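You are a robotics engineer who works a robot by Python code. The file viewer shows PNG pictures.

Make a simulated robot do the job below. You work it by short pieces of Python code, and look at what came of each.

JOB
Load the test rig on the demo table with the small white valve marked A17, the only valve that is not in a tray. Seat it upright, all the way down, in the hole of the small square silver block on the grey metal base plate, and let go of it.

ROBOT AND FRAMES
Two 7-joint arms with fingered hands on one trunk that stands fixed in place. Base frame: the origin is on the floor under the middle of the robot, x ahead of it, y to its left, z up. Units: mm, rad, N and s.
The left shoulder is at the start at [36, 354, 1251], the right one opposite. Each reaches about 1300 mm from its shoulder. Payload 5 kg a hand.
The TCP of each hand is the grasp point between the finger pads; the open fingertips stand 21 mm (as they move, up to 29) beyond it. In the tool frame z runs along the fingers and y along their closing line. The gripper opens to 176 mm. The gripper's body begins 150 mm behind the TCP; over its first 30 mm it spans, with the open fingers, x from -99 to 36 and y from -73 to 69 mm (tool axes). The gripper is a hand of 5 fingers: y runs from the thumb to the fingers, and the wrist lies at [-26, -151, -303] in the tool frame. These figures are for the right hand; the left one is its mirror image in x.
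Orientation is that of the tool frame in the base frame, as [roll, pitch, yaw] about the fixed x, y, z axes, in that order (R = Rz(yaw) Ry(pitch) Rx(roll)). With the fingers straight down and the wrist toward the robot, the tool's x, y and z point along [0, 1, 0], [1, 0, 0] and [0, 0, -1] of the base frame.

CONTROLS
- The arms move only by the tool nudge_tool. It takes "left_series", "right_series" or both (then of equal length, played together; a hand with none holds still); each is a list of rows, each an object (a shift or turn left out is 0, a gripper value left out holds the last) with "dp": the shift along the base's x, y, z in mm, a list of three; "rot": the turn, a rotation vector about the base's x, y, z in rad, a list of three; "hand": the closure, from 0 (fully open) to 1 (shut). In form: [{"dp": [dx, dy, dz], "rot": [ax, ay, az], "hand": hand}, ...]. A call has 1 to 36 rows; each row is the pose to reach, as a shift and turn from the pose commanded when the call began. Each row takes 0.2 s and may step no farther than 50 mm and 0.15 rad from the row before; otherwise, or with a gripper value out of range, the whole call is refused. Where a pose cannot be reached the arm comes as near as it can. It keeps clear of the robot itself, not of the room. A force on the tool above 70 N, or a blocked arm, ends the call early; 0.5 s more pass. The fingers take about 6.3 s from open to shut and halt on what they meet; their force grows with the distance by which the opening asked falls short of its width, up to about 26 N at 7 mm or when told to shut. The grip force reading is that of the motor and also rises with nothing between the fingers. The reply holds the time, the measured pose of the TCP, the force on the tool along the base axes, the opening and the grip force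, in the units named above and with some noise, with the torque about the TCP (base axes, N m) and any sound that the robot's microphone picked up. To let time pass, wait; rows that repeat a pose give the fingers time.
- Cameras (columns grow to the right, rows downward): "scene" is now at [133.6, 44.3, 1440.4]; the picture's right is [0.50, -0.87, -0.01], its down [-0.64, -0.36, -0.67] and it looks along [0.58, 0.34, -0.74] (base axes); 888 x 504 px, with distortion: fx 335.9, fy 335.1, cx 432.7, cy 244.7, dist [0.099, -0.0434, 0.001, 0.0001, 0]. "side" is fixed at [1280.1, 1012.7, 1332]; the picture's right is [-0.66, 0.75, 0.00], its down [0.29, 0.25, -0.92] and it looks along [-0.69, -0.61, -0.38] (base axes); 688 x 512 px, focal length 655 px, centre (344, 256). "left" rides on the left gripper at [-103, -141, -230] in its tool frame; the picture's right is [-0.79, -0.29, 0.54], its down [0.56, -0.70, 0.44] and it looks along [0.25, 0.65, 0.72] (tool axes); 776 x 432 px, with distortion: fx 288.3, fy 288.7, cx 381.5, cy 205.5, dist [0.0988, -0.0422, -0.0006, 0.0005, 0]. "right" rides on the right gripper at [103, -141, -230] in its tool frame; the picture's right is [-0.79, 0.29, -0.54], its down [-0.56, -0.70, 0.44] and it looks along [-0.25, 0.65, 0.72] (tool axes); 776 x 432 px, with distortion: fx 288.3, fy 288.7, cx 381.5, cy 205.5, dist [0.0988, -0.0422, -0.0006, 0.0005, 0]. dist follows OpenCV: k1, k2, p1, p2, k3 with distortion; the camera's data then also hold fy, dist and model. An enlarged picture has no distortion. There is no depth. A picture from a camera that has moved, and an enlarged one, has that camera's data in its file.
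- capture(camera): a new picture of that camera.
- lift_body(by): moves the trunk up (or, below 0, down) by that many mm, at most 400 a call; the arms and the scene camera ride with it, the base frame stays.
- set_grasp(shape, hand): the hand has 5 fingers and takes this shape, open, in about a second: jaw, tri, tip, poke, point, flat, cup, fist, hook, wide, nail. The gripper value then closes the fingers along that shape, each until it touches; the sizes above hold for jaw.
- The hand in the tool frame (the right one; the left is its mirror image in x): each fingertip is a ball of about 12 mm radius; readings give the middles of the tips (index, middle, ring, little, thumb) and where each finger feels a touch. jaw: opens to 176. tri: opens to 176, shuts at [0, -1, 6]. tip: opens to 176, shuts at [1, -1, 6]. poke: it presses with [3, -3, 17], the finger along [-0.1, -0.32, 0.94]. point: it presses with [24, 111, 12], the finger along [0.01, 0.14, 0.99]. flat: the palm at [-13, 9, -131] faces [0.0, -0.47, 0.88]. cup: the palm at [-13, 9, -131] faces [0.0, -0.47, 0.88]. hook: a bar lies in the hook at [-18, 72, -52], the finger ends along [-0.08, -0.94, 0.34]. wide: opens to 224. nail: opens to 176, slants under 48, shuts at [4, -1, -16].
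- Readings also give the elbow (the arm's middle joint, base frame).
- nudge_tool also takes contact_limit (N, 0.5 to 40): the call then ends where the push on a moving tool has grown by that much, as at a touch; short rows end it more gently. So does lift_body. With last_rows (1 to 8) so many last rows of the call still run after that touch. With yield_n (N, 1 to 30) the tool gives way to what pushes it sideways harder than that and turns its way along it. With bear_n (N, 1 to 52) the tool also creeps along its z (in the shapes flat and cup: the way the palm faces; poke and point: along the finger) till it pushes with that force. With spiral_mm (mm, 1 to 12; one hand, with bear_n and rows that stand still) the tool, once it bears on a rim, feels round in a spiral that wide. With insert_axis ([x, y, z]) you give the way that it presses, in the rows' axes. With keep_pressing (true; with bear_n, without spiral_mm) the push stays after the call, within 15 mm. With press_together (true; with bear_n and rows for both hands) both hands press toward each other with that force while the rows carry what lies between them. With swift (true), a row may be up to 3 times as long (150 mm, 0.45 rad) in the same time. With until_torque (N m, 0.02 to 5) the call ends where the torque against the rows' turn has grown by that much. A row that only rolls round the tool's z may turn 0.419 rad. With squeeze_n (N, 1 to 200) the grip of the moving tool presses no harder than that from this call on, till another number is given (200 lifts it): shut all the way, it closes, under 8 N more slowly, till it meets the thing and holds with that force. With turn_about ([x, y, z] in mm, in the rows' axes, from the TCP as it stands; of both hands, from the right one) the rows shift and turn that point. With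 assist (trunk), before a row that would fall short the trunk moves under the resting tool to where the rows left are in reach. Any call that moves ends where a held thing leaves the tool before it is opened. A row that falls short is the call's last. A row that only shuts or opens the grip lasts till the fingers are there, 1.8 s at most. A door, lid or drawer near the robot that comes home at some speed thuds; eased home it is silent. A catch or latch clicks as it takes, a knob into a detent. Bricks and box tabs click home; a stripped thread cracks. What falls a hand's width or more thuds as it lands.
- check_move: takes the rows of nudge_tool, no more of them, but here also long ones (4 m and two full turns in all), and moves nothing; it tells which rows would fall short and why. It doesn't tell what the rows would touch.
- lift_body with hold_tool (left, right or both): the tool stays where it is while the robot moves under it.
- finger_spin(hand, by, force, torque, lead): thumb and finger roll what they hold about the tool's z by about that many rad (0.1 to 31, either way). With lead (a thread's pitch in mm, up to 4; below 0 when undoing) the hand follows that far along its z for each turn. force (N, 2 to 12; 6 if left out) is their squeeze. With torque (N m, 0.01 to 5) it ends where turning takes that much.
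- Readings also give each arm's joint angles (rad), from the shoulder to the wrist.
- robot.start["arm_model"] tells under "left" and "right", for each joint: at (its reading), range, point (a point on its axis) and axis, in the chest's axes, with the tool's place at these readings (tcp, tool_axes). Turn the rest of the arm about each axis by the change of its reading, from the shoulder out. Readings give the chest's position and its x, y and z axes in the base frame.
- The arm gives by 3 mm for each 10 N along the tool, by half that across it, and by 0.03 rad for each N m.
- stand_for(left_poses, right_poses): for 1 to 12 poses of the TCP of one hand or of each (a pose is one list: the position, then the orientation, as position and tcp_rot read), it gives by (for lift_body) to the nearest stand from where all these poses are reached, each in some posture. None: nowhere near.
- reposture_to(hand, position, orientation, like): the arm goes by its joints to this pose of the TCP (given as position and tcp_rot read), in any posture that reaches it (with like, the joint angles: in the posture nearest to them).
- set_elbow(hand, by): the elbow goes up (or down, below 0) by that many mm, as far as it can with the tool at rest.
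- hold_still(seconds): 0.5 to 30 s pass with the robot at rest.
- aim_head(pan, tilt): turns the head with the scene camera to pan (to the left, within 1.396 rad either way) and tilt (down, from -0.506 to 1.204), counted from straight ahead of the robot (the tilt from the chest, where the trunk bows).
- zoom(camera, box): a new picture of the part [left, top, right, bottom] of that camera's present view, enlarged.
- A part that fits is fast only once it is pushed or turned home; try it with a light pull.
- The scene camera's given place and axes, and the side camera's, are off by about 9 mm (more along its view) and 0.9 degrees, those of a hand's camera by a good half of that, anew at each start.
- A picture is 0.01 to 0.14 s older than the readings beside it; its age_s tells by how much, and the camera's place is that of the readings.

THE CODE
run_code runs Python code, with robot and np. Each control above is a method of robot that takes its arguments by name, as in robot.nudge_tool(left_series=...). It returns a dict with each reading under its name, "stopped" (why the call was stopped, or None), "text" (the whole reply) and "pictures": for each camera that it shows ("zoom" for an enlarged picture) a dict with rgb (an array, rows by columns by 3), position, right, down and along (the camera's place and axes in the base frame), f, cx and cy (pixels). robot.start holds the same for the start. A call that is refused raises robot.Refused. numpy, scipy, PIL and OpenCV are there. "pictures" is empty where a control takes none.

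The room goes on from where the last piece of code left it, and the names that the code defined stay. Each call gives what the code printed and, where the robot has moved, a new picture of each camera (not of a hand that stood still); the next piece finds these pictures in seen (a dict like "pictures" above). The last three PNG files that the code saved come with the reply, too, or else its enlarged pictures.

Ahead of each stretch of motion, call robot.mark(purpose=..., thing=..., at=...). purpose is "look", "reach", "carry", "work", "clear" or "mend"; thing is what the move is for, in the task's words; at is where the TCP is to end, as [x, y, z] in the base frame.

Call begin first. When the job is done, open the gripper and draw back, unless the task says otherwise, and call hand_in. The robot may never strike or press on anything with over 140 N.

Request:
begin()

```text
The code runs in /workdir/runs/start0.
clock: 0.0
left_position: [506.5, 763.5, 1101.1]
left_tcp_rot: [-3.139, 0.0, 1.571]
left_force: [-0.1, 0.0, 1.0]
left_ft_torque: [0.01, -0.03, 0.04]
left_opening: 175.7
left_finger_force: 0.1
left_shape: jaw
left_fingertips: [[-10.8, 99.8, 6.7], [18.6, 100.3, 6.9], [48.1, 100.1, 0.3], [75.2, 97.9, -32.1], [0.0, -100.7, 4.4]]
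left_joint angles: [0.009, 1.098, 0.883, 2.079, 1.307, -1.833, 0.129]
left_elbow: [48.9, 811.1, 1048.4]
right_position: [721.5, 87.5, 1157.7]
right_tcp_rot: [-3.141, 0.0, 1.571]
right_force: [-0.5, 0.6, 0.4]
right_ft_torque: [-0.01, -0.02, -0.01]
right_opening: 175.2
right_finger_force: 0.1
right_shape: jaw
right_fingertips: [[11.9, 99.6, 6.9], [-18.8, 100.3, 7.0], [-48.0, 101.3, -0.1], [-75.2, 97.9, -32.3], [0.0, -100.8, 3.6]]
right_joint angles: [2.014, 0.161, -1.543, 1.684, -1.848, 1.585, -1.623]
right_elbow: [500.3, -395.8, 1435.4]
trunk travel left (down, up): [-410.0, 391.0]
chest position: [34.0, 0.3, 1251.0]
chest axes: [[0.9968, 0.0001, -0.0794], [-0.0002, 1.0, -0.0002], [0.0794, 0.0002, 0.9968]]
head pan, tilt: [0.52, 0.819]
at 0 s; pictures: scene, right, left, side
```

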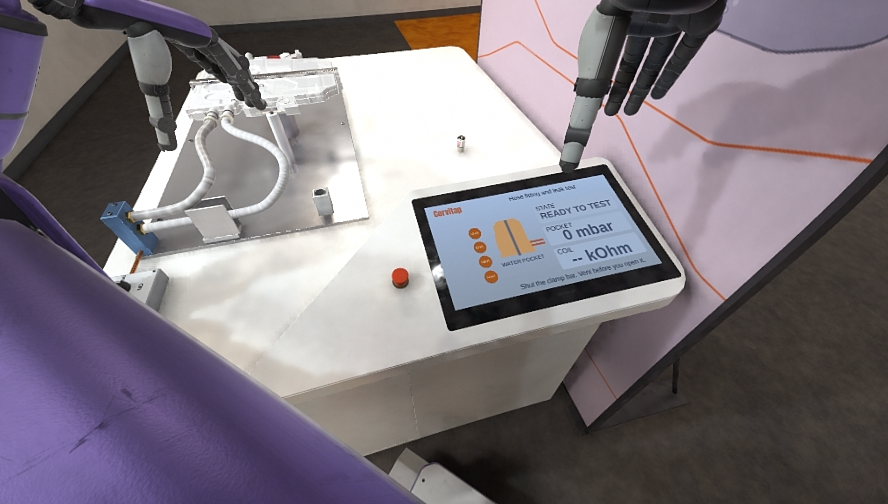

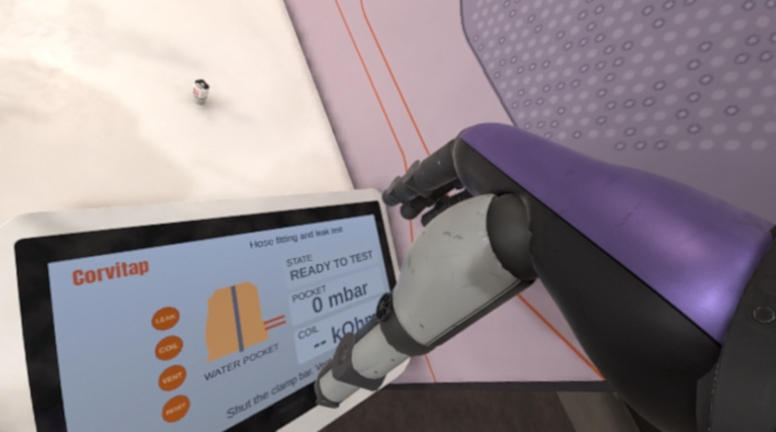

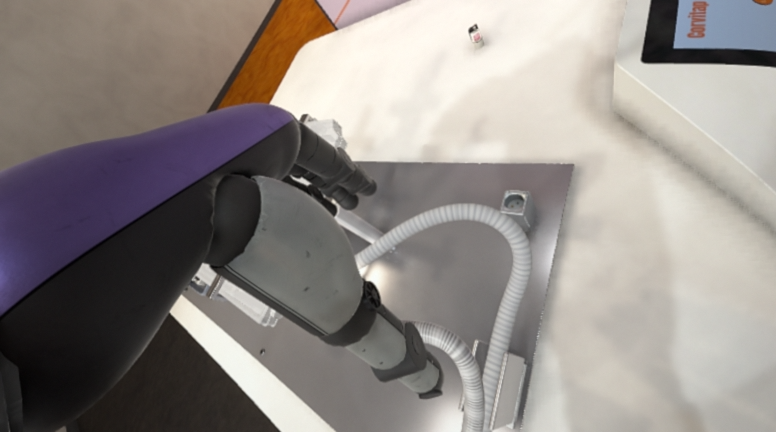

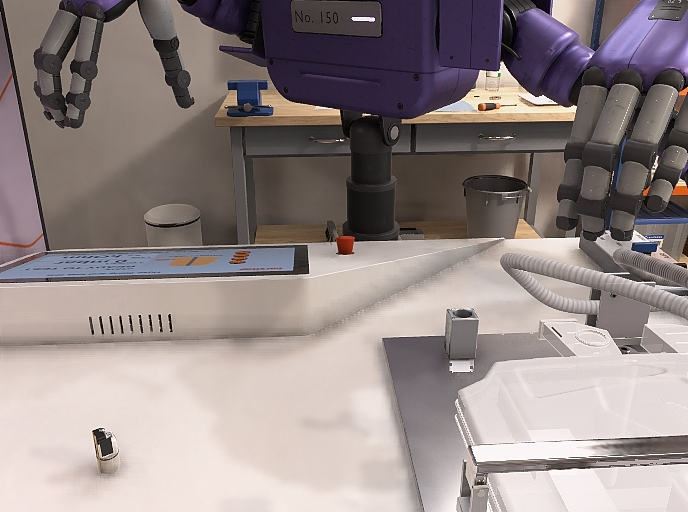

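```python
from PIL import Image
import json
print(robot.start.keys())
for k,p in robot.start['pictures'].items():
    print(k,{a:b for a,b in p.items() if a!='rgb'})
print(robot.start['arm_model'])
Z={}
def zoom(cam,box,name):
    r=robot.zoom(camera=cam,box=box); p=r['pictures']['zoom']; Z[name]=p
    Image.fromarray(p['rgb']).save(name+'.png'); print(name,p['rgb'].shape,{a:b for a,b in p.items() if a!='rgb'}); return p
zoom('side',[60,410,150,490],'side_valve')
zoom('side',[420,295,510,385],'side_block')
zoom('scene',[435,120,485,165],'scene_valve')
```

```text
dict_keys(['stopped', 'text', 'clock', 'left_position', 'left_tcp_rot', 'left_force', 'left_ft_torque', 'left_opening', 'left_finger_force', 'left_shape', 'left_fingertips', 'left_joint angles', 'left_elbow', 'right_position', 'right_tcp_rot', 'right_force', 'right_ft_torque', 'right_opening', 'right_finger_force', 'right_shape', 'right_fingertips', 'right_joint angles', 'right_elbow', 'trunk travel left (down, up)', 'chest position', 'chest axes', 'head pan, tilt', 'pictures', 'arm_model'])
scene {'position': array([ 133.6,   44.3, 1440.4]), 'right': array([ 0.4971, -0.8676, -0.007 ]), 'down': array([-0.643 , -0.363 , -0.6744]), 'along': array([ 0.5826,  0.3398, -0.7383]), 'f': 335.9, 'cx': 432.7, 'cy': 244.7, 'fy': 335.1, 'dist': array([ 0.099 , -0.0434,  0.001 ,  0.0001,  0.    ]), 'model': 'radial', 'age_s': 0.016}
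right {'position': array([ 579.5,  190.6, 1388.8]), 'right': array([ 0.2878, -0.7909,  0.5401]), 'down': array([-0.7023, -0.5577, -0.4425]), 'along': array([ 0.6511, -0.252 , -0.716 ]), 'f': 288.3, 'cx': 381.5, 'cy': 205.5, 'fy': 288.7, 'dist': array([ 0.0988, -0.0422, -0.0006,  0.0005,  0.    ]), 'model': 'radial', 'age_s': 0.043}
left {'position': array([ 366.5,  660.2, 1331.2]), 'right': array([-0.2863, -0.7915, -0.5399]), 'down': array([-0.704 ,  0.556 , -0.4417]), 'along': array([ 0.6498,  0.2537, -0.7165]), 'f': 288.3, 'cx': 381.5, 'cy': 205.5, 'fy': 288.7, 'dist': array([ 0.0988, -0.0422, -0.0006,  0.0005,  0.    ]), 'model': 'radial', 'age_s': 0.021}
side {'position': array([1280.1, 1012.7, 1332. ]), 'right': array([-0.6632,  0.7484,  0.    ]), 'down': array([ 0.2866,  0.2539, -0.9238]), 'along': array([-0.6914, -0.6127, -0.3829]), 'f': 654.8, 'cx': 344.0, 'cy': 256.0, 'age_s': 0.022}
{'left': {'at': [0.00925, 1.09764, 0.88366, 2.07781, 1.3069, -1.83277, 0.12968], 'range': [[-1.15192, 2.96706], [-0.40143, 2.56563], [-2.56563, 2.56563], [0.03491, 2.51327], [-2.86234, 2.86234], [-2.00713, 2.00713], [-3.00197, 3.00197]], 'point': [[2.1, 268.2, -0.5], [2.1, 353.9, -0.5], [3.7, 487.2, -68.7], [30.2, 811.3, -202.0], [120.4, 827.8, -80.8], [288.1, 788.8, 181.0], [325.0, 788.9, 140.3]], 'axis': [[0.0, -1.0, -0.0002], [0.9997, 0.0, 0.0235], [-0.0107, -0.8902, 0.4554], [0.7862, -0.2889, -0.5463], [-0.535, 0.1244, -0.8356], [-0.0937, -0.9917, -0.0877], [-0.6725, -0.0019, 0.7401]], 'slides': [False, False, False, False, False, False, False], 'tcp': [465.9, 763.1, -106.6], 'tool_axes': [[-0.0021, 1.0, 0.0007], [0.9958, 0.002, 0.0916], [0.0916, 0.0009, -0.9958]]}, 'right': {'at': [2.01463, 0.15987, -1.54357, 1.68354, -1.84918, 1.58406, -1.62368], 'range': [[-1.15192, 2.96706],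 [-0.40143, 2.56563], [-2.56563, 2.56563], [0.03491, 2.51327], [-2.86234, 2.86234], [-2.00713, 2.00713], [-3.00197, 3.00197]], 'point': [[2.1, -268.6, -0.6], [2.1, -354.3, -0.6], [134.7, -378.2, 64.8], [449.0, -397.5, 220.8], [486.3, -252.0, 243.8], [495.7, 60.9, 258.0], [532.8, 60.8, 217.3]], 'axis': [[0.0, -1.0, -0.0002], [0.4422, 0.0002, -0.8969], [0.8855, -0.1592, 0.4366], [-0.4459, -0.027, 0.8947], [0.0301, 0.9985, 0.0451], [-0.7376, 0.0527, -0.6732], [0.6741, -0.0002, -0.7387]], 'slides': [False, False, False, False, False, False, False], 'tcp': [674.2, 87.0, -29.2], 'tool_axes': [[0.0, 1.0, -0.0003], [0.9956, 0.0, 0.0938], [0.0938, -0.0003, -0.9956]]}}
side_valve (512, 688, 3) {'position': array([1280.1, 1012.7, 1332. ]), 'right': array([-0.6632,  0.7484,  0.    ]), 'down': array([ 0.2866,  0.2539, -0.9238]), 'along': array([-0.6914, -0.6127, -0.3829]), 'f': 4190.8, 'cx': 1873.6, 'cy': -985.6, 'age_s': 0.022}
side_block (512, 688, 3) {'position': array([1280.1, 1012.7, 1332. ]), 'right': array([-0.6632,  0.7484,  0.    ]), 'down': array([ 0.2866,  0.2539, -0.9238]), 'along': array([-0.6914, -0.6127, -0.3829]), 'f': 3725.1, 'cx': -344.4, 'cy': -221.9, 'age_s': 0.022}
scene_valve (505, 888, 3) {'position': array([ 133.6,   44.3, 1440.4]), 'right': array([ 0.4971, -0.8676, -0.007 ]), 'down': array([-0.643 , -0.363 , -0.6744]), 'along': array([ 0.5826,  0.3398, -0.7383]), 'f': 3830.1, 'cx': 134.7, 'cy': 1409.3, 'age_s': 0.016}
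at 0 s; pictures: side_valve.png, side_block.png, scene_valve.png
```

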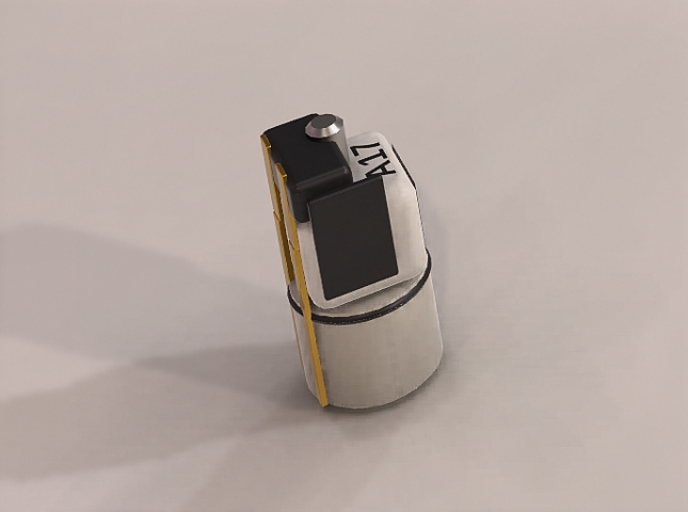

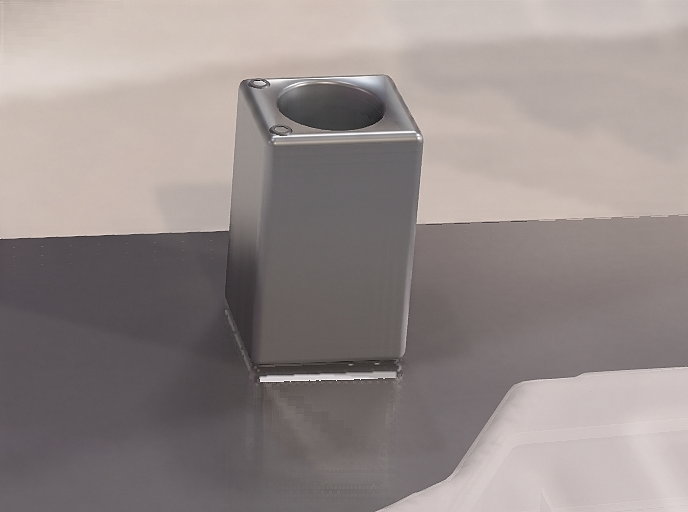

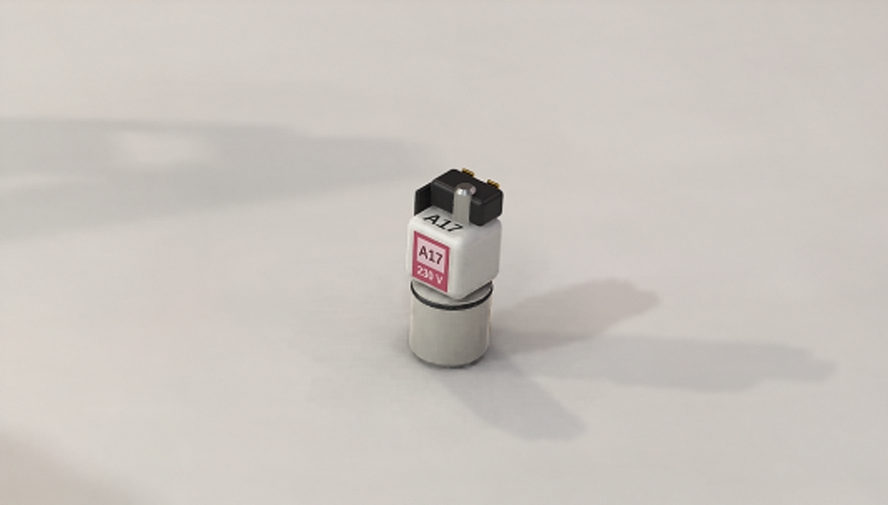

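```python
zoom('scene',[297,180,347,225],'scene_block')
zoom('left',[490,180,545,235],'left_block')
zoom('left',[455,15,497,55],'left_valve')
```

```text
scene_block (505, 888, 3) {'position': array([ 133.6,   44.3, 1440.4]), 'right': array([ 0.4971, -0.8676, -0.007 ]), 'down': array([-0.643 , -0.363 , -0.6744]), 'along': array([ 0.5826,  0.3398, -0.7383]), 'f': 3785.2, 'cx': 1676.1, 'cy': 724.4, 'age_s': 0.016}
left_block (436, 776, 3) {'position': array([ 366.5,  660.2, 1331.2]), 'right': array([-0.2863, -0.7915, -0.5399]), 'down': array([-0.704 ,  0.556 , -0.4417]), 'along': array([ 0.6498,  0.2537, -0.7165]), 'f': 2320.9, 'cx': -683.8, 'cy': 201.8, 'age_s': 0.021}
left_valve (436, 776, 3) {'position': array([ 366.5,  660.2, 1331.2]), 'right': array([-0.2863, -0.7915, -0.5399]), 'down': array([-0.704 ,  0.556 , -0.4417]), 'along': array([ 0.6498,  0.2537, -0.7165]), 'f': 3310.3, 'cx': -659.3, 'cy': 2104.6, 'age_s': 0.021}
at 0 s; pictures: scene_block.png, left_block.png, left_valve.png
```

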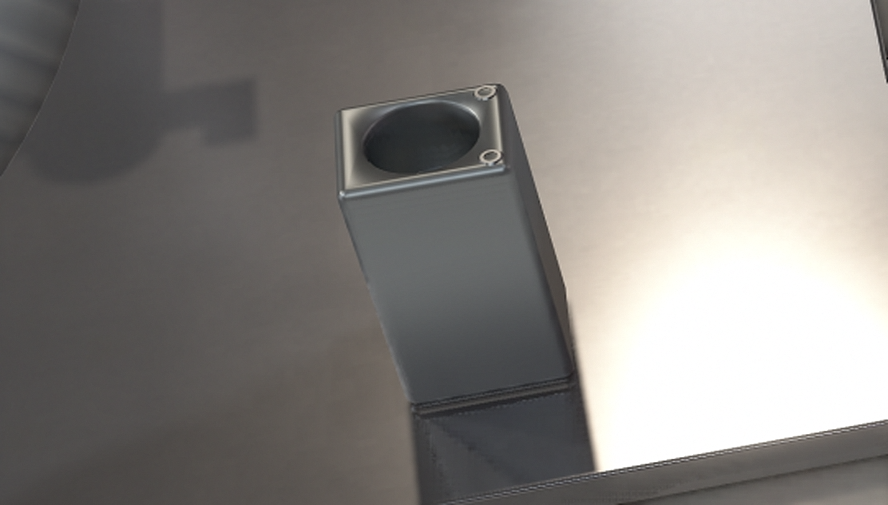

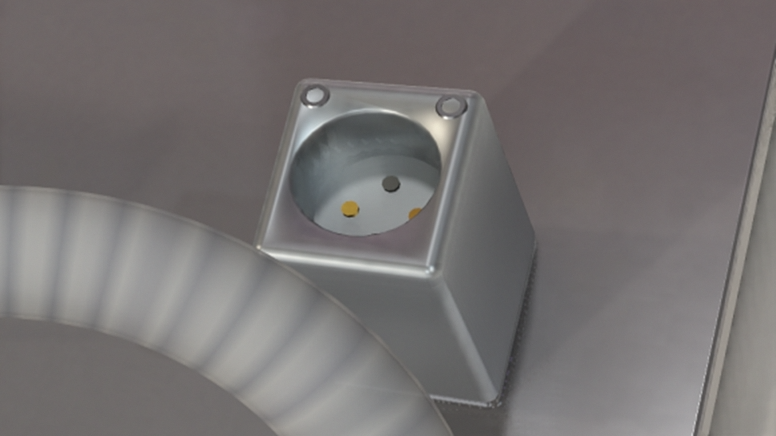

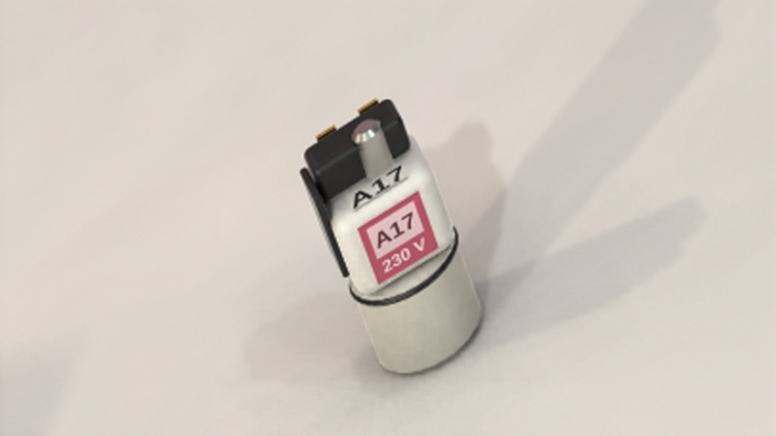

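```python
zoom('right',[180,70,222,112],'right_valve')
zoom('scene',[90,30,420,300],'scene_rig')
zoom('side',[380,220,688,450],'side_rig')
```

```text
right_valve (436, 776, 3) {'position': array([ 579.5,  190.6, 1388.8]), 'right': array([ 0.2878, -0.7909,  0.5401]), 'down': array([-0.7023, -0.5577, -0.4425]), 'along': array([ 0.6511, -0.252 , -0.716 ]), 'f': 3098.3, 'cx': 2254.2, 'cy': 1399.5, 'age_s': 0.043}
scene_rig (505, 888, 3) {'position': array([ 133.6,   44.3, 1440.4]), 'right': array([ 0.4971, -0.8676, -0.007 ]), 'down': array([-0.643 , -0.363 , -0.6744]), 'along': array([ 0.5826,  0.3398, -0.7383]), 'f': 641.5, 'cx': 766.3, 'cy': 399.0, 'age_s': 0.016}
side_rig (512, 688, 3) {'position': array([1280.1, 1012.7, 1332. ]), 'right': array([-0.6632,  0.7484,  0.    ]), 'down': array([ 0.2866,  0.2539, -0.9238]), 'along': array([-0.6914, -0.6127, -0.3829]), 'f': 1457.7, 'cx': -77.8, 'cy': 80.1, 'age_s': 0.022}
at 0 s; pictures: right_valve.png, scene_rig.png, side_rig.png
```

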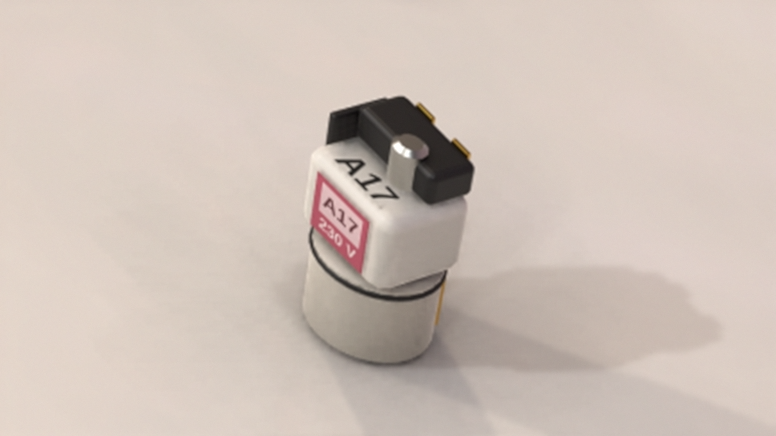

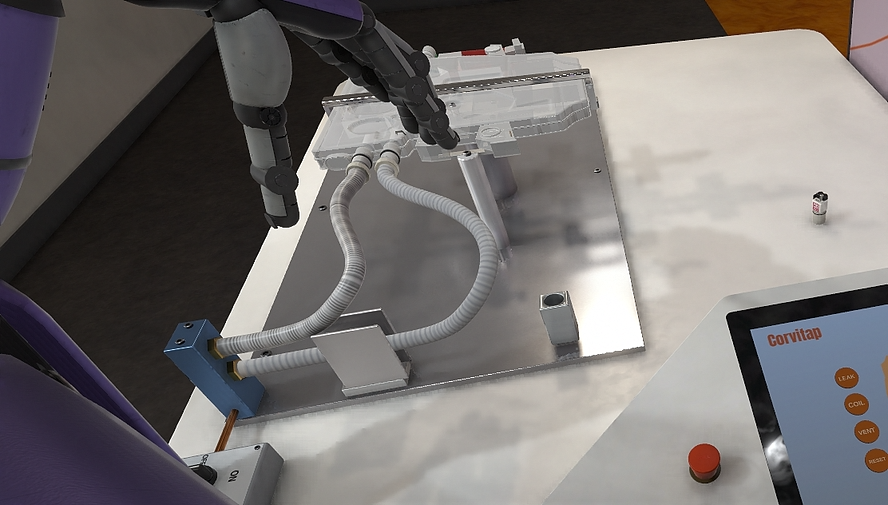

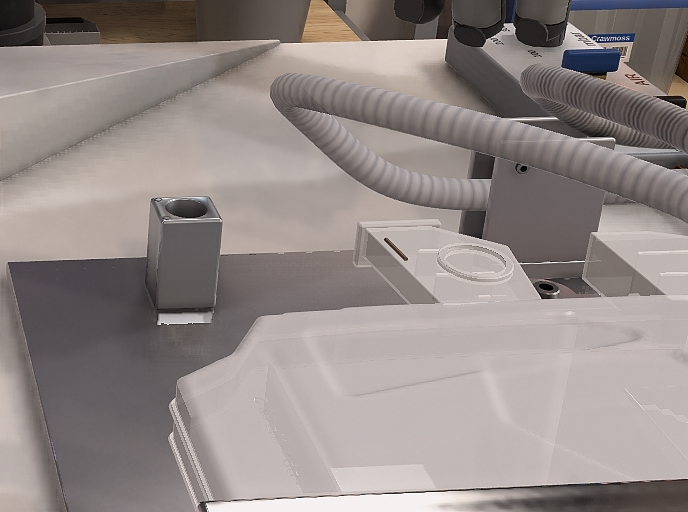

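```python
import cv2
np.set_printoptions(precision=2,suppress=True)
def ray(p,u,v):
    if 'dist' in p and p.get('dist') is not None:
        K=np.array([[p['f'],0,p['cx']],[0,p.get('fy',p['f']),p['cy']],[0,0,1]])
        x,y=cv2.undistortPoints(np.array([[[u,v]]],float),K,np.array(p['dist']))[0,0]
    else:
        x=(u-p['cx'])/p['f']; y=(v-p['cy'])/p.get('fy',p['f'])
    d=x*p['right']+y*p['down']+p['along']
    return np.array(p['position'],float),d/np.linalg.norm(d)
def proj(p,X):
    X=np.array(X,float)-p['position']
    x=X@p['right']/(X@p['along']); y=X@p['down']/(X@p['along'])
    if p.get('dist') is not None:
        k1,k2,p1,p2,k3=p['dist']; r2=x*x+y*y; s=1+k1*r2+k2*r2*r2+k3*r2**3
        x,y=x*s+2*p1*x*y+p2*(r2+2*x*x), y*s+p1*(r2+2*y*y)+2*p2*x*y
    return np.array([p['cx']+p['f']*x,p['cy']+p.get('fy',p['f'])*y]).T
def tri(obs):
    A=np.zeros((3,3));b=np.zeros(3);R=[]
    for p,u,v in obs:
        if isinstance(p,str): p=Z[p]
        o,d=ray(p,u,v);M=np.eye(3)-np.outer(d,d);A+=M;b+=M@o;R.append((o,M))
    X=np.linalg.solve(A,b)
    return X,[M@(o-X) for o,M in R]
def onz(p,u,v,z):
    if isinstance(p,str): p=Z[p]
    o,d=ray(p,u,v);return o+d*(z-o[2])/d[2]
print('valve pin top',tri([('side_valve',324,121),('scene_valve',464,187),('left_valve',366,128),('right_valve',409,144)]))
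print('hole',tri([('side_block',331,106),('scene_block',421,136),('left_block',366,172)]))
print('screw1',tri([('side_block',259,83),('scene_block',490,157),('left_block',451,106)]))
print('screw2',tri([('side_block',281,130),('scene_block',485,93),('left_block',315,96)]))
```

```text
valve pin top (array([1020.39,  444.6 ,  898.65]), [array([ 3.28, -1.09, -0.5 ]), array([ -8.7 ,   2.57, -11.92]), array([ 8.19, -2.58, 14.32]), array([-2.77,  1.1 , -1.9 ])])
hole (array([579.96, 612.77, 919.24]), [array([ 1.85, -3.78,  0.56]), array([-13.23,   3.69,  -6.86]), array([11.38,  0.09,  6.3 ])])
screw1 (array([581.98, 594.17, 919.64]), [array([ 2.02, -4.04,  0.73]), array([-13.46,   3.81,  -7.09]), array([11.43,  0.23,  6.37])])
screw2 (array([598.73, 611.01, 919.56]), [array([ 1.96, -3.91,  0.62]), array([-13.28,   3.67,  -7.4 ]), array([11.32,  0.24,  6.78])])
at 0 s; pictures: none, as the robot has not moved
```

```python
zoom('scene',[380,150,700,340],'scene_screen')
zoom('side',[0,200,400,360],'side_screen')
zoom('left',[540,0,776,180],'left_screen')
```

```text
scene_screen (505, 888, 3) {'position': array([ 133.6,   44.3, 1440.4]), 'right': array([ 0.5 , -0.87, -0.01]), 'down': array([-0.64, -0.36, -0.67]), 'along': array([ 0.58,  0.34, -0.74]), 'f': 898.5, 'cx': 171.5, 'cy': 251.7, 'age_s': 0.016}
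side_screen (512, 688, 3) {'position': array([1280.1, 1012.7, 1332. ]), 'right': array([-0.66,  0.75,  0.  ]), 'down': array([ 0.29,  0.25, -0.92]), 'along': array([-0.69, -0.61, -0.38]), 'f': 1126.3, 'cx': 591.7, 'cy': 214.7, 'age_s': 0.022}
left_screen (436, 776, 3) {'position': array([ 366.5,  660.2, 1331.2]), 'right': array([-0.29, -0.79, -0.54]), 'down': array([-0.7 ,  0.56, -0.44]), 'along': array([ 0.65,  0.25, -0.72]), 'f': 693.4, 'cx': -268.4, 'cy': 493.7, 'age_s': 0.021}
at 0 s; pictures: scene_screen.png, side_screen.png, left_screen.png
```

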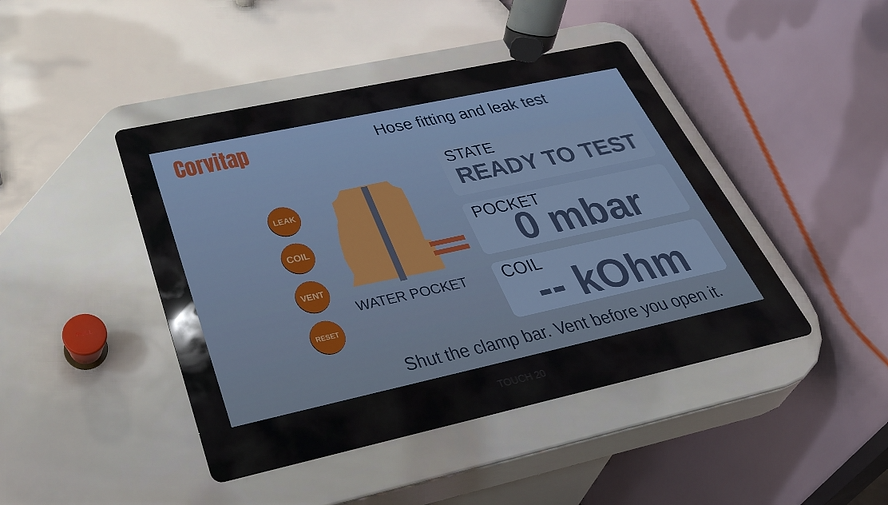

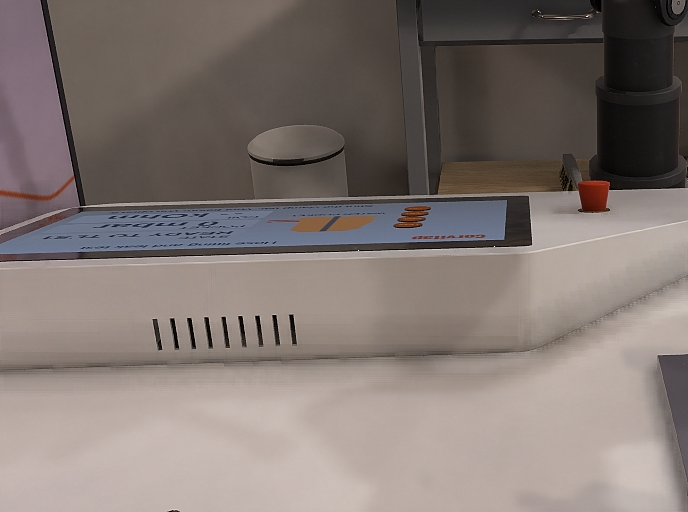

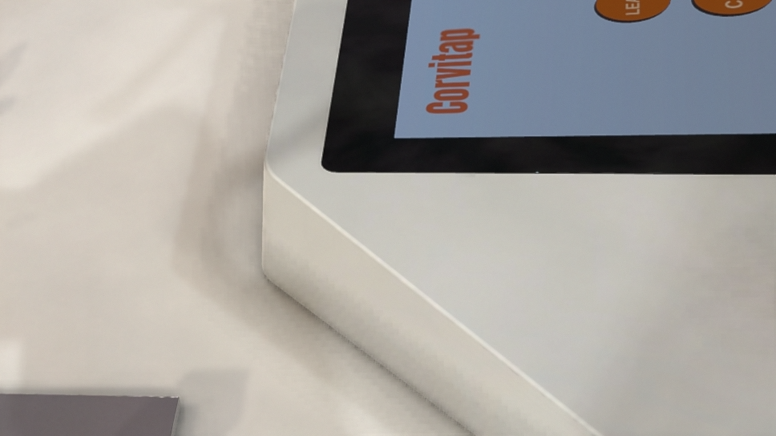

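```python
zoom('left',[290,110,470,410],'left_fingers')
zoom('side',[530,120,688,260],'side_lhand')
zoom('scene',[130,40,290,165],'scene_lhand')
```

```text
left_fingers (436, 776, 3) {'position': array([ 366.5,  660.2, 1331.2]), 'right': array([-0.29, -0.79, -0.54]), 'down': array([-0.7 ,  0.56, -0.44]), 'along': array([ 0.65,  0.25, -0.72]), 'f': 431.2, 'cx': 390.1, 'cy': 141.0, 'age_s': 0.021}
side_lhand (512, 688, 3) {'position': array([1280.1, 1012.7, 1332. ]), 'right': array([-0.66,  0.75,  0.  ]), 'down': array([ 0.29,  0.25, -0.92]), 'along': array([-0.69, -0.61, -0.38]), 'f': 2394.7, 'cx': -570.1, 'cy': 497.4, 'age_s': 0.022}
scene_lhand (505, 888, 3) {'position': array([ 133.6,   44.3, 1440.4]), 'right': array([ 0.5 , -0.87, -0.01]), 'down': array([-0.64, -0.36, -0.67]), 'along': array([ 0.58,  0.34, -0.74]), 'f': 1395.2, 'cx': 1328.1, 'cy': 821.5, 'age_s': 0.016}
at 0 s; pictures: left_fingers.png, side_lhand.png, scene_lhand.png
```

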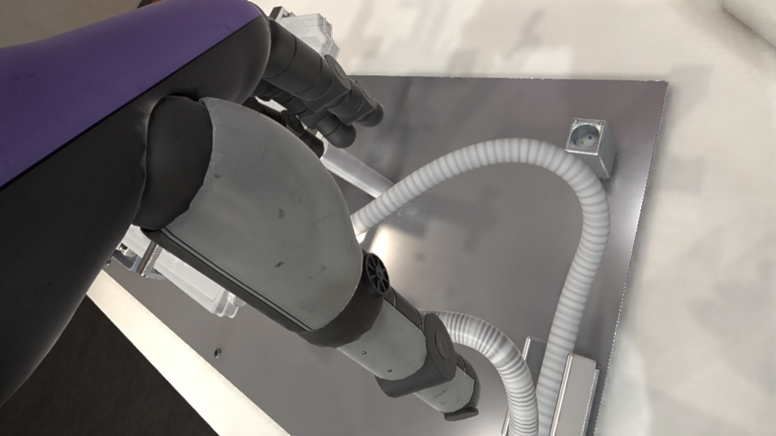

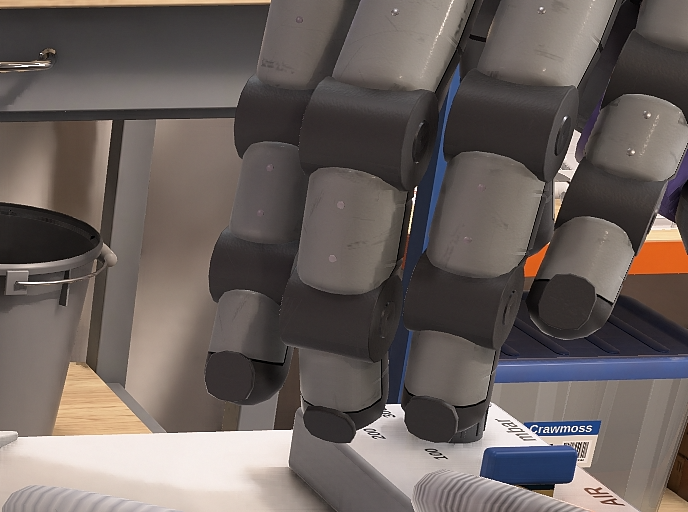

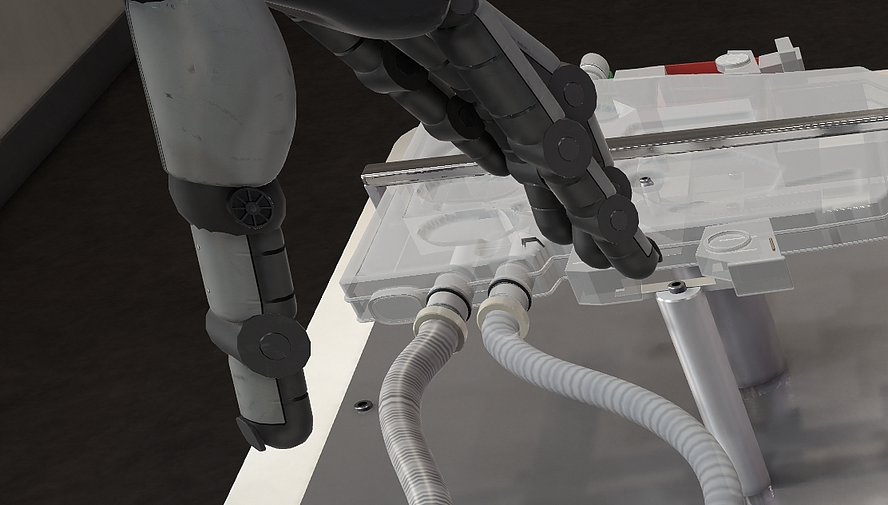

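```python
zoom('right',[0,170,440,432],'right_screen')
zoom('side',[20,30,210,140],'side_rhand')
zoom('scene',[545,70,690,180],'scene_rhand')
```

```text
right_screen (436, 776, 3) {'position': array([ 579.5,  190.6, 1388.8]), 'right': array([ 0.29, -0.79,  0.54]), 'down': array([-0.7 , -0.56, -0.44]), 'along': array([ 0.65, -0.25, -0.72]), 'f': 475.6, 'cx': 658.4, 'cy': 58.1, 'age_s': 0.043}
side_rhand (512, 688, 3) {'position': array([1280.1, 1012.7, 1332. ]), 'right': array([-0.66,  0.75,  0.  ]), 'down': array([ 0.29,  0.25, -0.92]), 'along': array([-0.69, -0.61, -0.38]), 'f': 2371.1, 'cx': 1173.2, 'cy': 875.2, 'age_s': 0.022}
scene_rhand (505, 888, 3) {'position': array([ 133.6,   44.3, 1440.4]), 'right': array([ 0.5 , -0.87, -0.01]), 'down': array([-0.64, -0.36, -0.67]), 'along': array([ 0.58,  0.34, -0.74]), 'f': 1571.8, 'cx': -388.8, 'cy': 796.5, 'age_s': 0.016}
at 0 s; pictures: right_screen.png, side_rhand.png, scene_rhand.png
```

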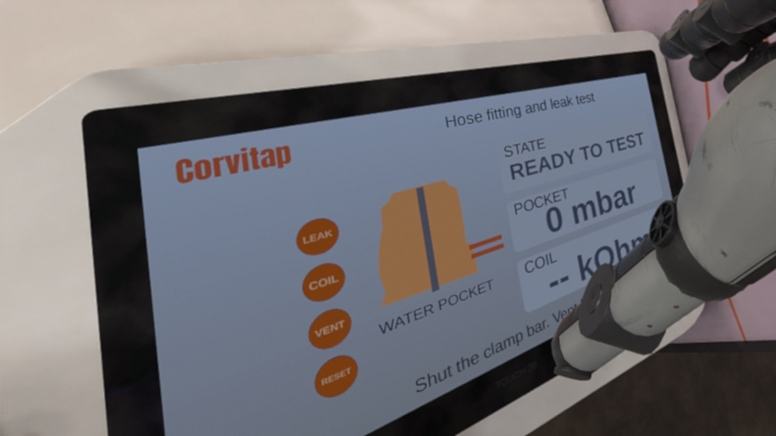

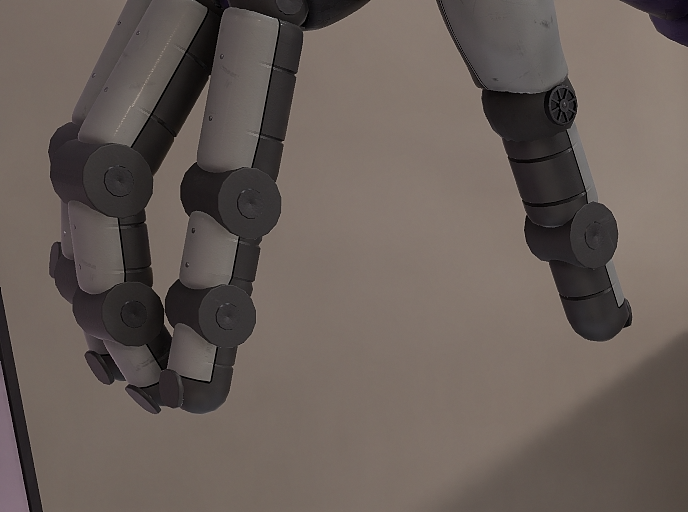

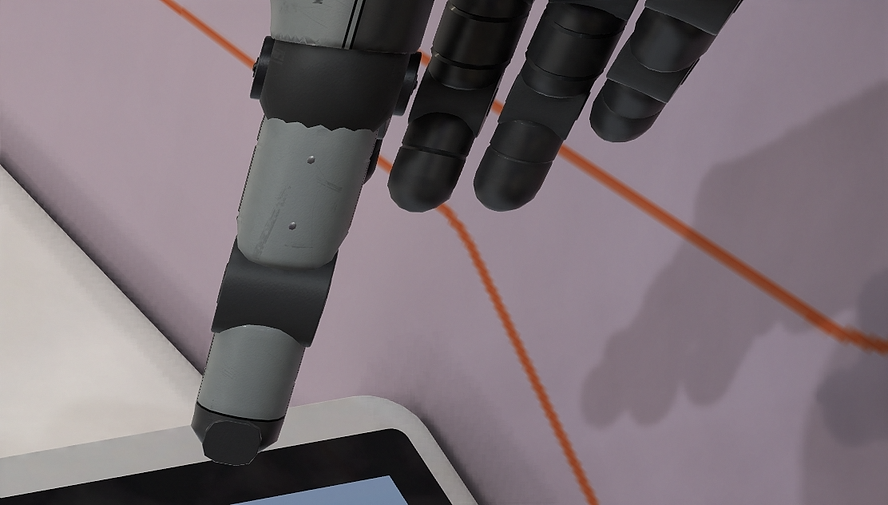

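```python
from scipy.spatial.transform import Rotation as Rot
from scipy.optimize import least_squares
np.set_printoptions(precision=3,suppress=True,linewidth=160)
S=robot.start
def Rof(r,h): return Rot.from_euler('xyz',r[h+'_tcp_rot']).as_matrix()
def tips(r,h): return np.array(r[h+'_position'])+np.array(r[h+'_fingertips'])@Rof(r,h).T
TL=tips(S,'left');TR=tips(S,'right')
CAMS=['scene','side','left','right']
SIG={'scene':(6,0.010),'side':(6,0.010),'left':(3.3,0.0055),'right':(3.3,0.0055)}
def corr(p,e):
    B=np.array([p['right'],p['down'],p['along']]).T
    U,_,Vt=np.linalg.svd(B);B=U@Vt
    B2=B@Rot.from_rotvec(e[3:]).as_matrix()
    q=dict(p);q['position']=np.array(p['position'])+B@e[:3];q['right'],q['down'],q['along']=B2.T
    return q
PTS={
'pin':[('side_valve',324,121),('scene_valve',464,187),('left_valve',366,128),('right_valve',409,144)],
'hole':[('side_block',331,106),('scene_block',421,136),('left_block',366,172)],
's1':[('side_block',259,83),('scene_block',490,157),('left_block',451,106)],
's2':[('side_block',281,130),('scene_block',485,93),('left_block',315,96)],
'scrTL':[('scene_screen',149.5,154),('side_screen',505,239.5),('left_screen',394.5,138),('right_screen',137,149)],
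'scrTR':[('scene_screen',617,68),('right_screen',645.5,73)],
'scrBL':[('scene_screen',232,427),('side_screen',507,200.5)],
'scrBR':[('scene_screen',763.5,299),('side_screen',84,211.5)],
'leak':[('scene_screen',284,221.5),('right_screen',317.5,236.5),('side_screen',407.5,224.5)],
'reset':[('scene_screen',327,337.5),('right_screen',335.5,376),('side_screen',418,208.5)],
'red':[('scene_screen',84.5,333),('side_screen',594,183)],
'plate':[('side_rig',7,262),('left_screen',179,397.5),('scene_rig',644,347)],
}
KNOWN=[(TL[4],'scene_lhand',279,417),(TL[0],'scene_lhand',634,255),(TL[0],'side_lhand',247,365),(TL[3],'side_lhand',570,298),(TL[1],'side_lhand',343,390),(TL[2],'side_lhand',445,390),
(TL[4],'left_fingers',452,390),(TL[0],'left_fingers',370,114),
(TR[4],'side_rhand',599,312),(TR[0],'side_rhand',199,383),(TR[4],'scene_rhand',236,418),(TR[1],'scene_rhand',420,181),(TR[2],'scene_rhand',505,180),(TR[3],'scene_rhand',621,112),(TR[4],'right_screen',580,352),(TR[0],'right_screen',676,42)]
def BA(verbose=True):
    global E,PX
    names=list(PTS); x0=np.concatenate([np.zeros(24)]+[tri(PTS[n])[0] for n in names])
    def res(x,lab=None):
        E={c:x[6*i:6*i+6] for i,c in enumerate(CAMS)};out=[];C={}
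        def cam(n):
            if n not in C:C[n]=corr(Z[n],E[n.split('_')[0]])
            return C[n]
        for c in CAMS: out+=list(E[c][:3]/SIG[c][0]*np.array([1,1,.7]))+list(E[c][3:]/SIG[c][1])
        for i,n in enumerate(names):
            X=x[24+3*i:27+3*i]
            for pn,u,v in PTS[n]:
                p=cam(pn);mm=(X-p['position'])@p['along']/p['f']
                d=(proj(p,X)-[u,v])*mm;out+=list(d/np.hypot(0.3,0.8*mm))
                if lab is not None: lab.append((n,pn,d))
        for X,pn,u,v in KNOWN:
            p=cam(pn);mm=(X-p['position'])@p['along']/p['f']
            d=(proj(p,X)-[u,v])*mm;out+=list(d/1.5)
            if lab is not None: lab.append(('K',pn,d))
        return np.array(out)
    s=least_squares(res,x0,loss='soft_l1',f_scale=2,x_scale='jac');lab=[];res(s.x,lab)
    E={c:s.x[6*i:6*i+6] for i,c in enumerate(CAMS)};PX={n:s.x[24+3*i:27+3*i] for i,n in enumerate(names)}
    sd=np.sqrt(np.diag(np.linalg.inv(s.jac.T@s.jac)))
    if verbose:
        for l in lab: print(l)
    print(E)
    for i,n in enumerate(names): print(n,PX[n],sd[24+3*i:27+3*i])
def C(n): return corr(Z[n],E[n.split('_')[0]])
BA()
```

```text
('pin', 'side_valve', array([-0.003, -0.025]))
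('pin', 'scene_valve', array([0.014, 0.097]))
('pin', 'left_valve', array([0.002, 0.011]))
('pin', 'right_valve', array([ 0.016, -0.078]))
('hole', 'side_block', array([-0.175, -0.178]))
('hole', 'scene_block', array([0.012, 0.176]))
('hole', 'left_block', array([-0.209,  0.091]))
('s1', 'side_block', array([0.122, 0.032]))
('s1', 'scene_block', array([ 0.126, -0.124]))
('s1', 'left_block', array([0.086, 0.058]))
('s2', 'side_block', array([0.029, 0.053]))
('s2', 'scene_block', array([ 0.006, -0.089]))
('s2', 'left_block', array([0.073, 0.015]))
('scrTL', 'scene_screen', array([-0.401,  0.301]))
('scrTL', 'side_screen', array([-0.811,  0.007]))
('scrTL', 'left_screen', array([-0.118, -0.144]))
('scrTL', 'right_screen', array([-0.201,  0.133]))
('scrTR', 'scene_screen', array([-0.437,  0.151]))
('scrTR', 'right_screen', array([ 1.005, -0.029]))
('scrBL', 'scene_screen', array([-0.001,  0.   ]))
('scrBL', 'side_screen', array([-0.002, -0.   ]))
('scrBR', 'scene_screen', array([-0.212,  0.198]))
('scrBR', 'side_screen', array([-0.361, -0.329]))
('leak', 'scene_screen', array([ 0.245, -0.209]))
('leak', 'right_screen', array([0.056, 0.076]))
('leak', 'side_screen', array([0.413, 0.184]))
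('reset', 'scene_screen', array([-0.026, -0.326]))
('reset', 'right_screen', array([0.204, 0.277]))
('reset', 'side_screen', array([0.249, 0.374]))
('red', 'scene_screen', array([-0.02 ,  0.003]))
('red', 'side_screen', array([-0.036, -0.001]))
('plate', 'side_rig', array([0.242, 0.253]))
('plate', 'left_screen', array([0.338, 0.026]))
('plate', 'scene_rig', array([ 0.446, -1.495]))
('K', 'scene_lhand', array([-1.639,  0.972]))
('K', 'scene_lhand', array([-0.848,  0.889]))
('K', 'side_lhand', array([-0.2  ,  0.026]))
('K', 'side_lhand', array([0.049, 0.209]))
('K', 'side_lhand', array([-0.338, -0.49 ]))
('K', 'side_lhand', array([ 0.727, -0.042]))
('K', 'left_fingers', array([ 0.38 , -1.379]))
('K', 'left_fingers', array([-0.422, -0.551]))
('K', 'side_rhand', array([-0.256, -1.001]))
('K', 'side_rhand', array([1.093, 0.827]))
('K', 'scene_rhand', array([ 0.448, -0.564]))
('K', 'scene_rhand', array([ 0.131, -0.225]))
('K', 'scene_rhand', array([ 0.968, -0.568]))
('K', 'scene_rhand', array([0.675, 0.249]))
('K', 'right_screen', array([ 0.367, -3.57 ]))
('K', 'right_screen', array([-2.745,  1.43 ]))
{'scene': array([  9.464, -12.12 ,   7.648,   0.005,  -0.006,   0.001]), 'side': array([ 3.892, -3.274, -2.168, -0.004,  0.004,  0.003]), 'left': array([ 1.029,  4.721,  2.13 , -0.014,  0.005,  0.003]), 'right': array([ 2.419, -1.284, -3.358,  0.005,  0.001, -0.004])}
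pin [1019.928  448.058  899.14 ] [1.381 0.971 1.298]
hole [581.382 617.755 921.64 ] [0.981 0.689 0.693]
s1 [583.373 599.233 921.995] [0.974 0.685 0.687]
s2 [600.047 615.934 921.815] [0.981 0.677 0.678]
scrTL [646.145 358.34  931.101] [1.011 0.81  0.883]
scrTR [969.934  35.403 929.651] [3.497 1.251 2.775]
scrBL [474.919 186.835 870.447] [1.385 0.973 1.5  ]
scrBR [ 796.511 -135.667  870.19 ] [1.638 1.27  1.388]
leak [649.258 229.818 910.014] [1.126 0.797 1.057]
reset [575.462 156.462 883.522] [1.223 0.837 1.26 ]
red [465.1   305.536 918.434] [1.265 1.003 1.307]
plate [617.813 510.153 858.987] [1.185 0.837 0.932]
at 0 s; pictures: none, as the robot has not moved
```

```python
def T(obs): 
    X,r=tri([(C(n),u,v) for n,u,v in obs]); return X,max(np.linalg.norm(a) for a in r)
# label corners
for nm,o in {
'labTL':[('scene_valve',413,230),('left_valve',357,226),('right_valve',318,171)],
'labTR':[('scene_valve',450,245),('left_valve',421,190),('right_valve',370,222)],
'labBR':[('scene_valve',447,293),('left_valve',440,247),('right_valve',361,274)],
'labBL':[('scene_valve',412,278),('left_valve',378,284),('right_valve',311,224)],
'blade1':[('scene_valve',467,171),('left_valve',325,131),('right_valve',426,111),('side_valve',282,168)],
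'blade2':[('scene_valve',494,183),('left_valve',368,105),('right_valve',462,148),('side_valve',265,137)],
'plateTop1':[('scene_valve',415,191),('right_valve',331,112),('side_valve',383,178)],
}.items(): print(nm,T(o))
from PIL import ImageDraw
def circ(c,r,z,n=60):
    a=np.linspace(0,2*np.pi,n);return np.c_[c[0]+r*np.cos(a),c[1]+r*np.sin(a),np.full(n,z)]
def over(name,polys,scale=1.5,crop=None):
    p=C(name);im=Image.fromarray(p['rgb']);im=im.resize((int(im.width*scale),int(im.height*scale)),Image.LANCZOS);d=ImageDraw.Draw(im)
    for i,P in enumerate(polys):
        d.line([tuple(q) for q in (proj(p,P)+0.0)*scale],fill=['red','lime','blue','cyan','yellow','magenta'][i%6],width=1)
    if crop: im=im.crop([int(c*scale) for c in crop])
    return im
def cat(ims,fn):
    W=sum(i.width for i in ims);H=max(i.height for i in ims);o=Image.new('RGB',(W,H));x=0
    for i in ims:o.paste(i,(x,0));x+=i.width
    o.save(fn)
c=PX['pin']
pl=[circ(c,11.5,852),circ(c,11.5,872)]
cat([over('side_valve',pl,2,[230,90,470,440]),over('scene_valve',pl,3,[380,150,530,390]),over('left_valve',pl,2,[280,80,510,400]),over('right_valve',pl,2,[280,80,500,400])],'ov.png')
c=PX['hole']
pl=[circ(c,12.3,c[2]),circ(c,12.3,c[2]-18)]
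cat([over('left_block',pl,2.5,[240,60,520,300]),over('scene_block',pl,2.5,[310,60,560,300]),over('side_block',pl,2.5,[210,40,450,280])],'ov2.png')
```

```text
labTL (array([1011.661,  458.786,  887.594]), np.float64(0.2604831525534685))
labTR (array([1008.403,  446.053,  887.735]), np.float64(0.4297006452489255))
labBR (array([1008.54 ,  446.216,  873.47 ]), np.float64(0.20454772617861583))
labBL (array([1012.18 ,  458.84 ,  872.904]), np.float64(0.41747972343106704))
blade1 (array([1030.244,  452.232,  897.833]), np.float64(0.22631795444779498))
blade2 (array([1028.01 ,  443.145,  897.814]), np.float64(0.3745680534254363))
plateTop1 (array([1018.89 ,  462.523,  894.55 ]), np.float64(0.4400627805975256))
at 0 s; pictures: ov.png, ov2.png
```

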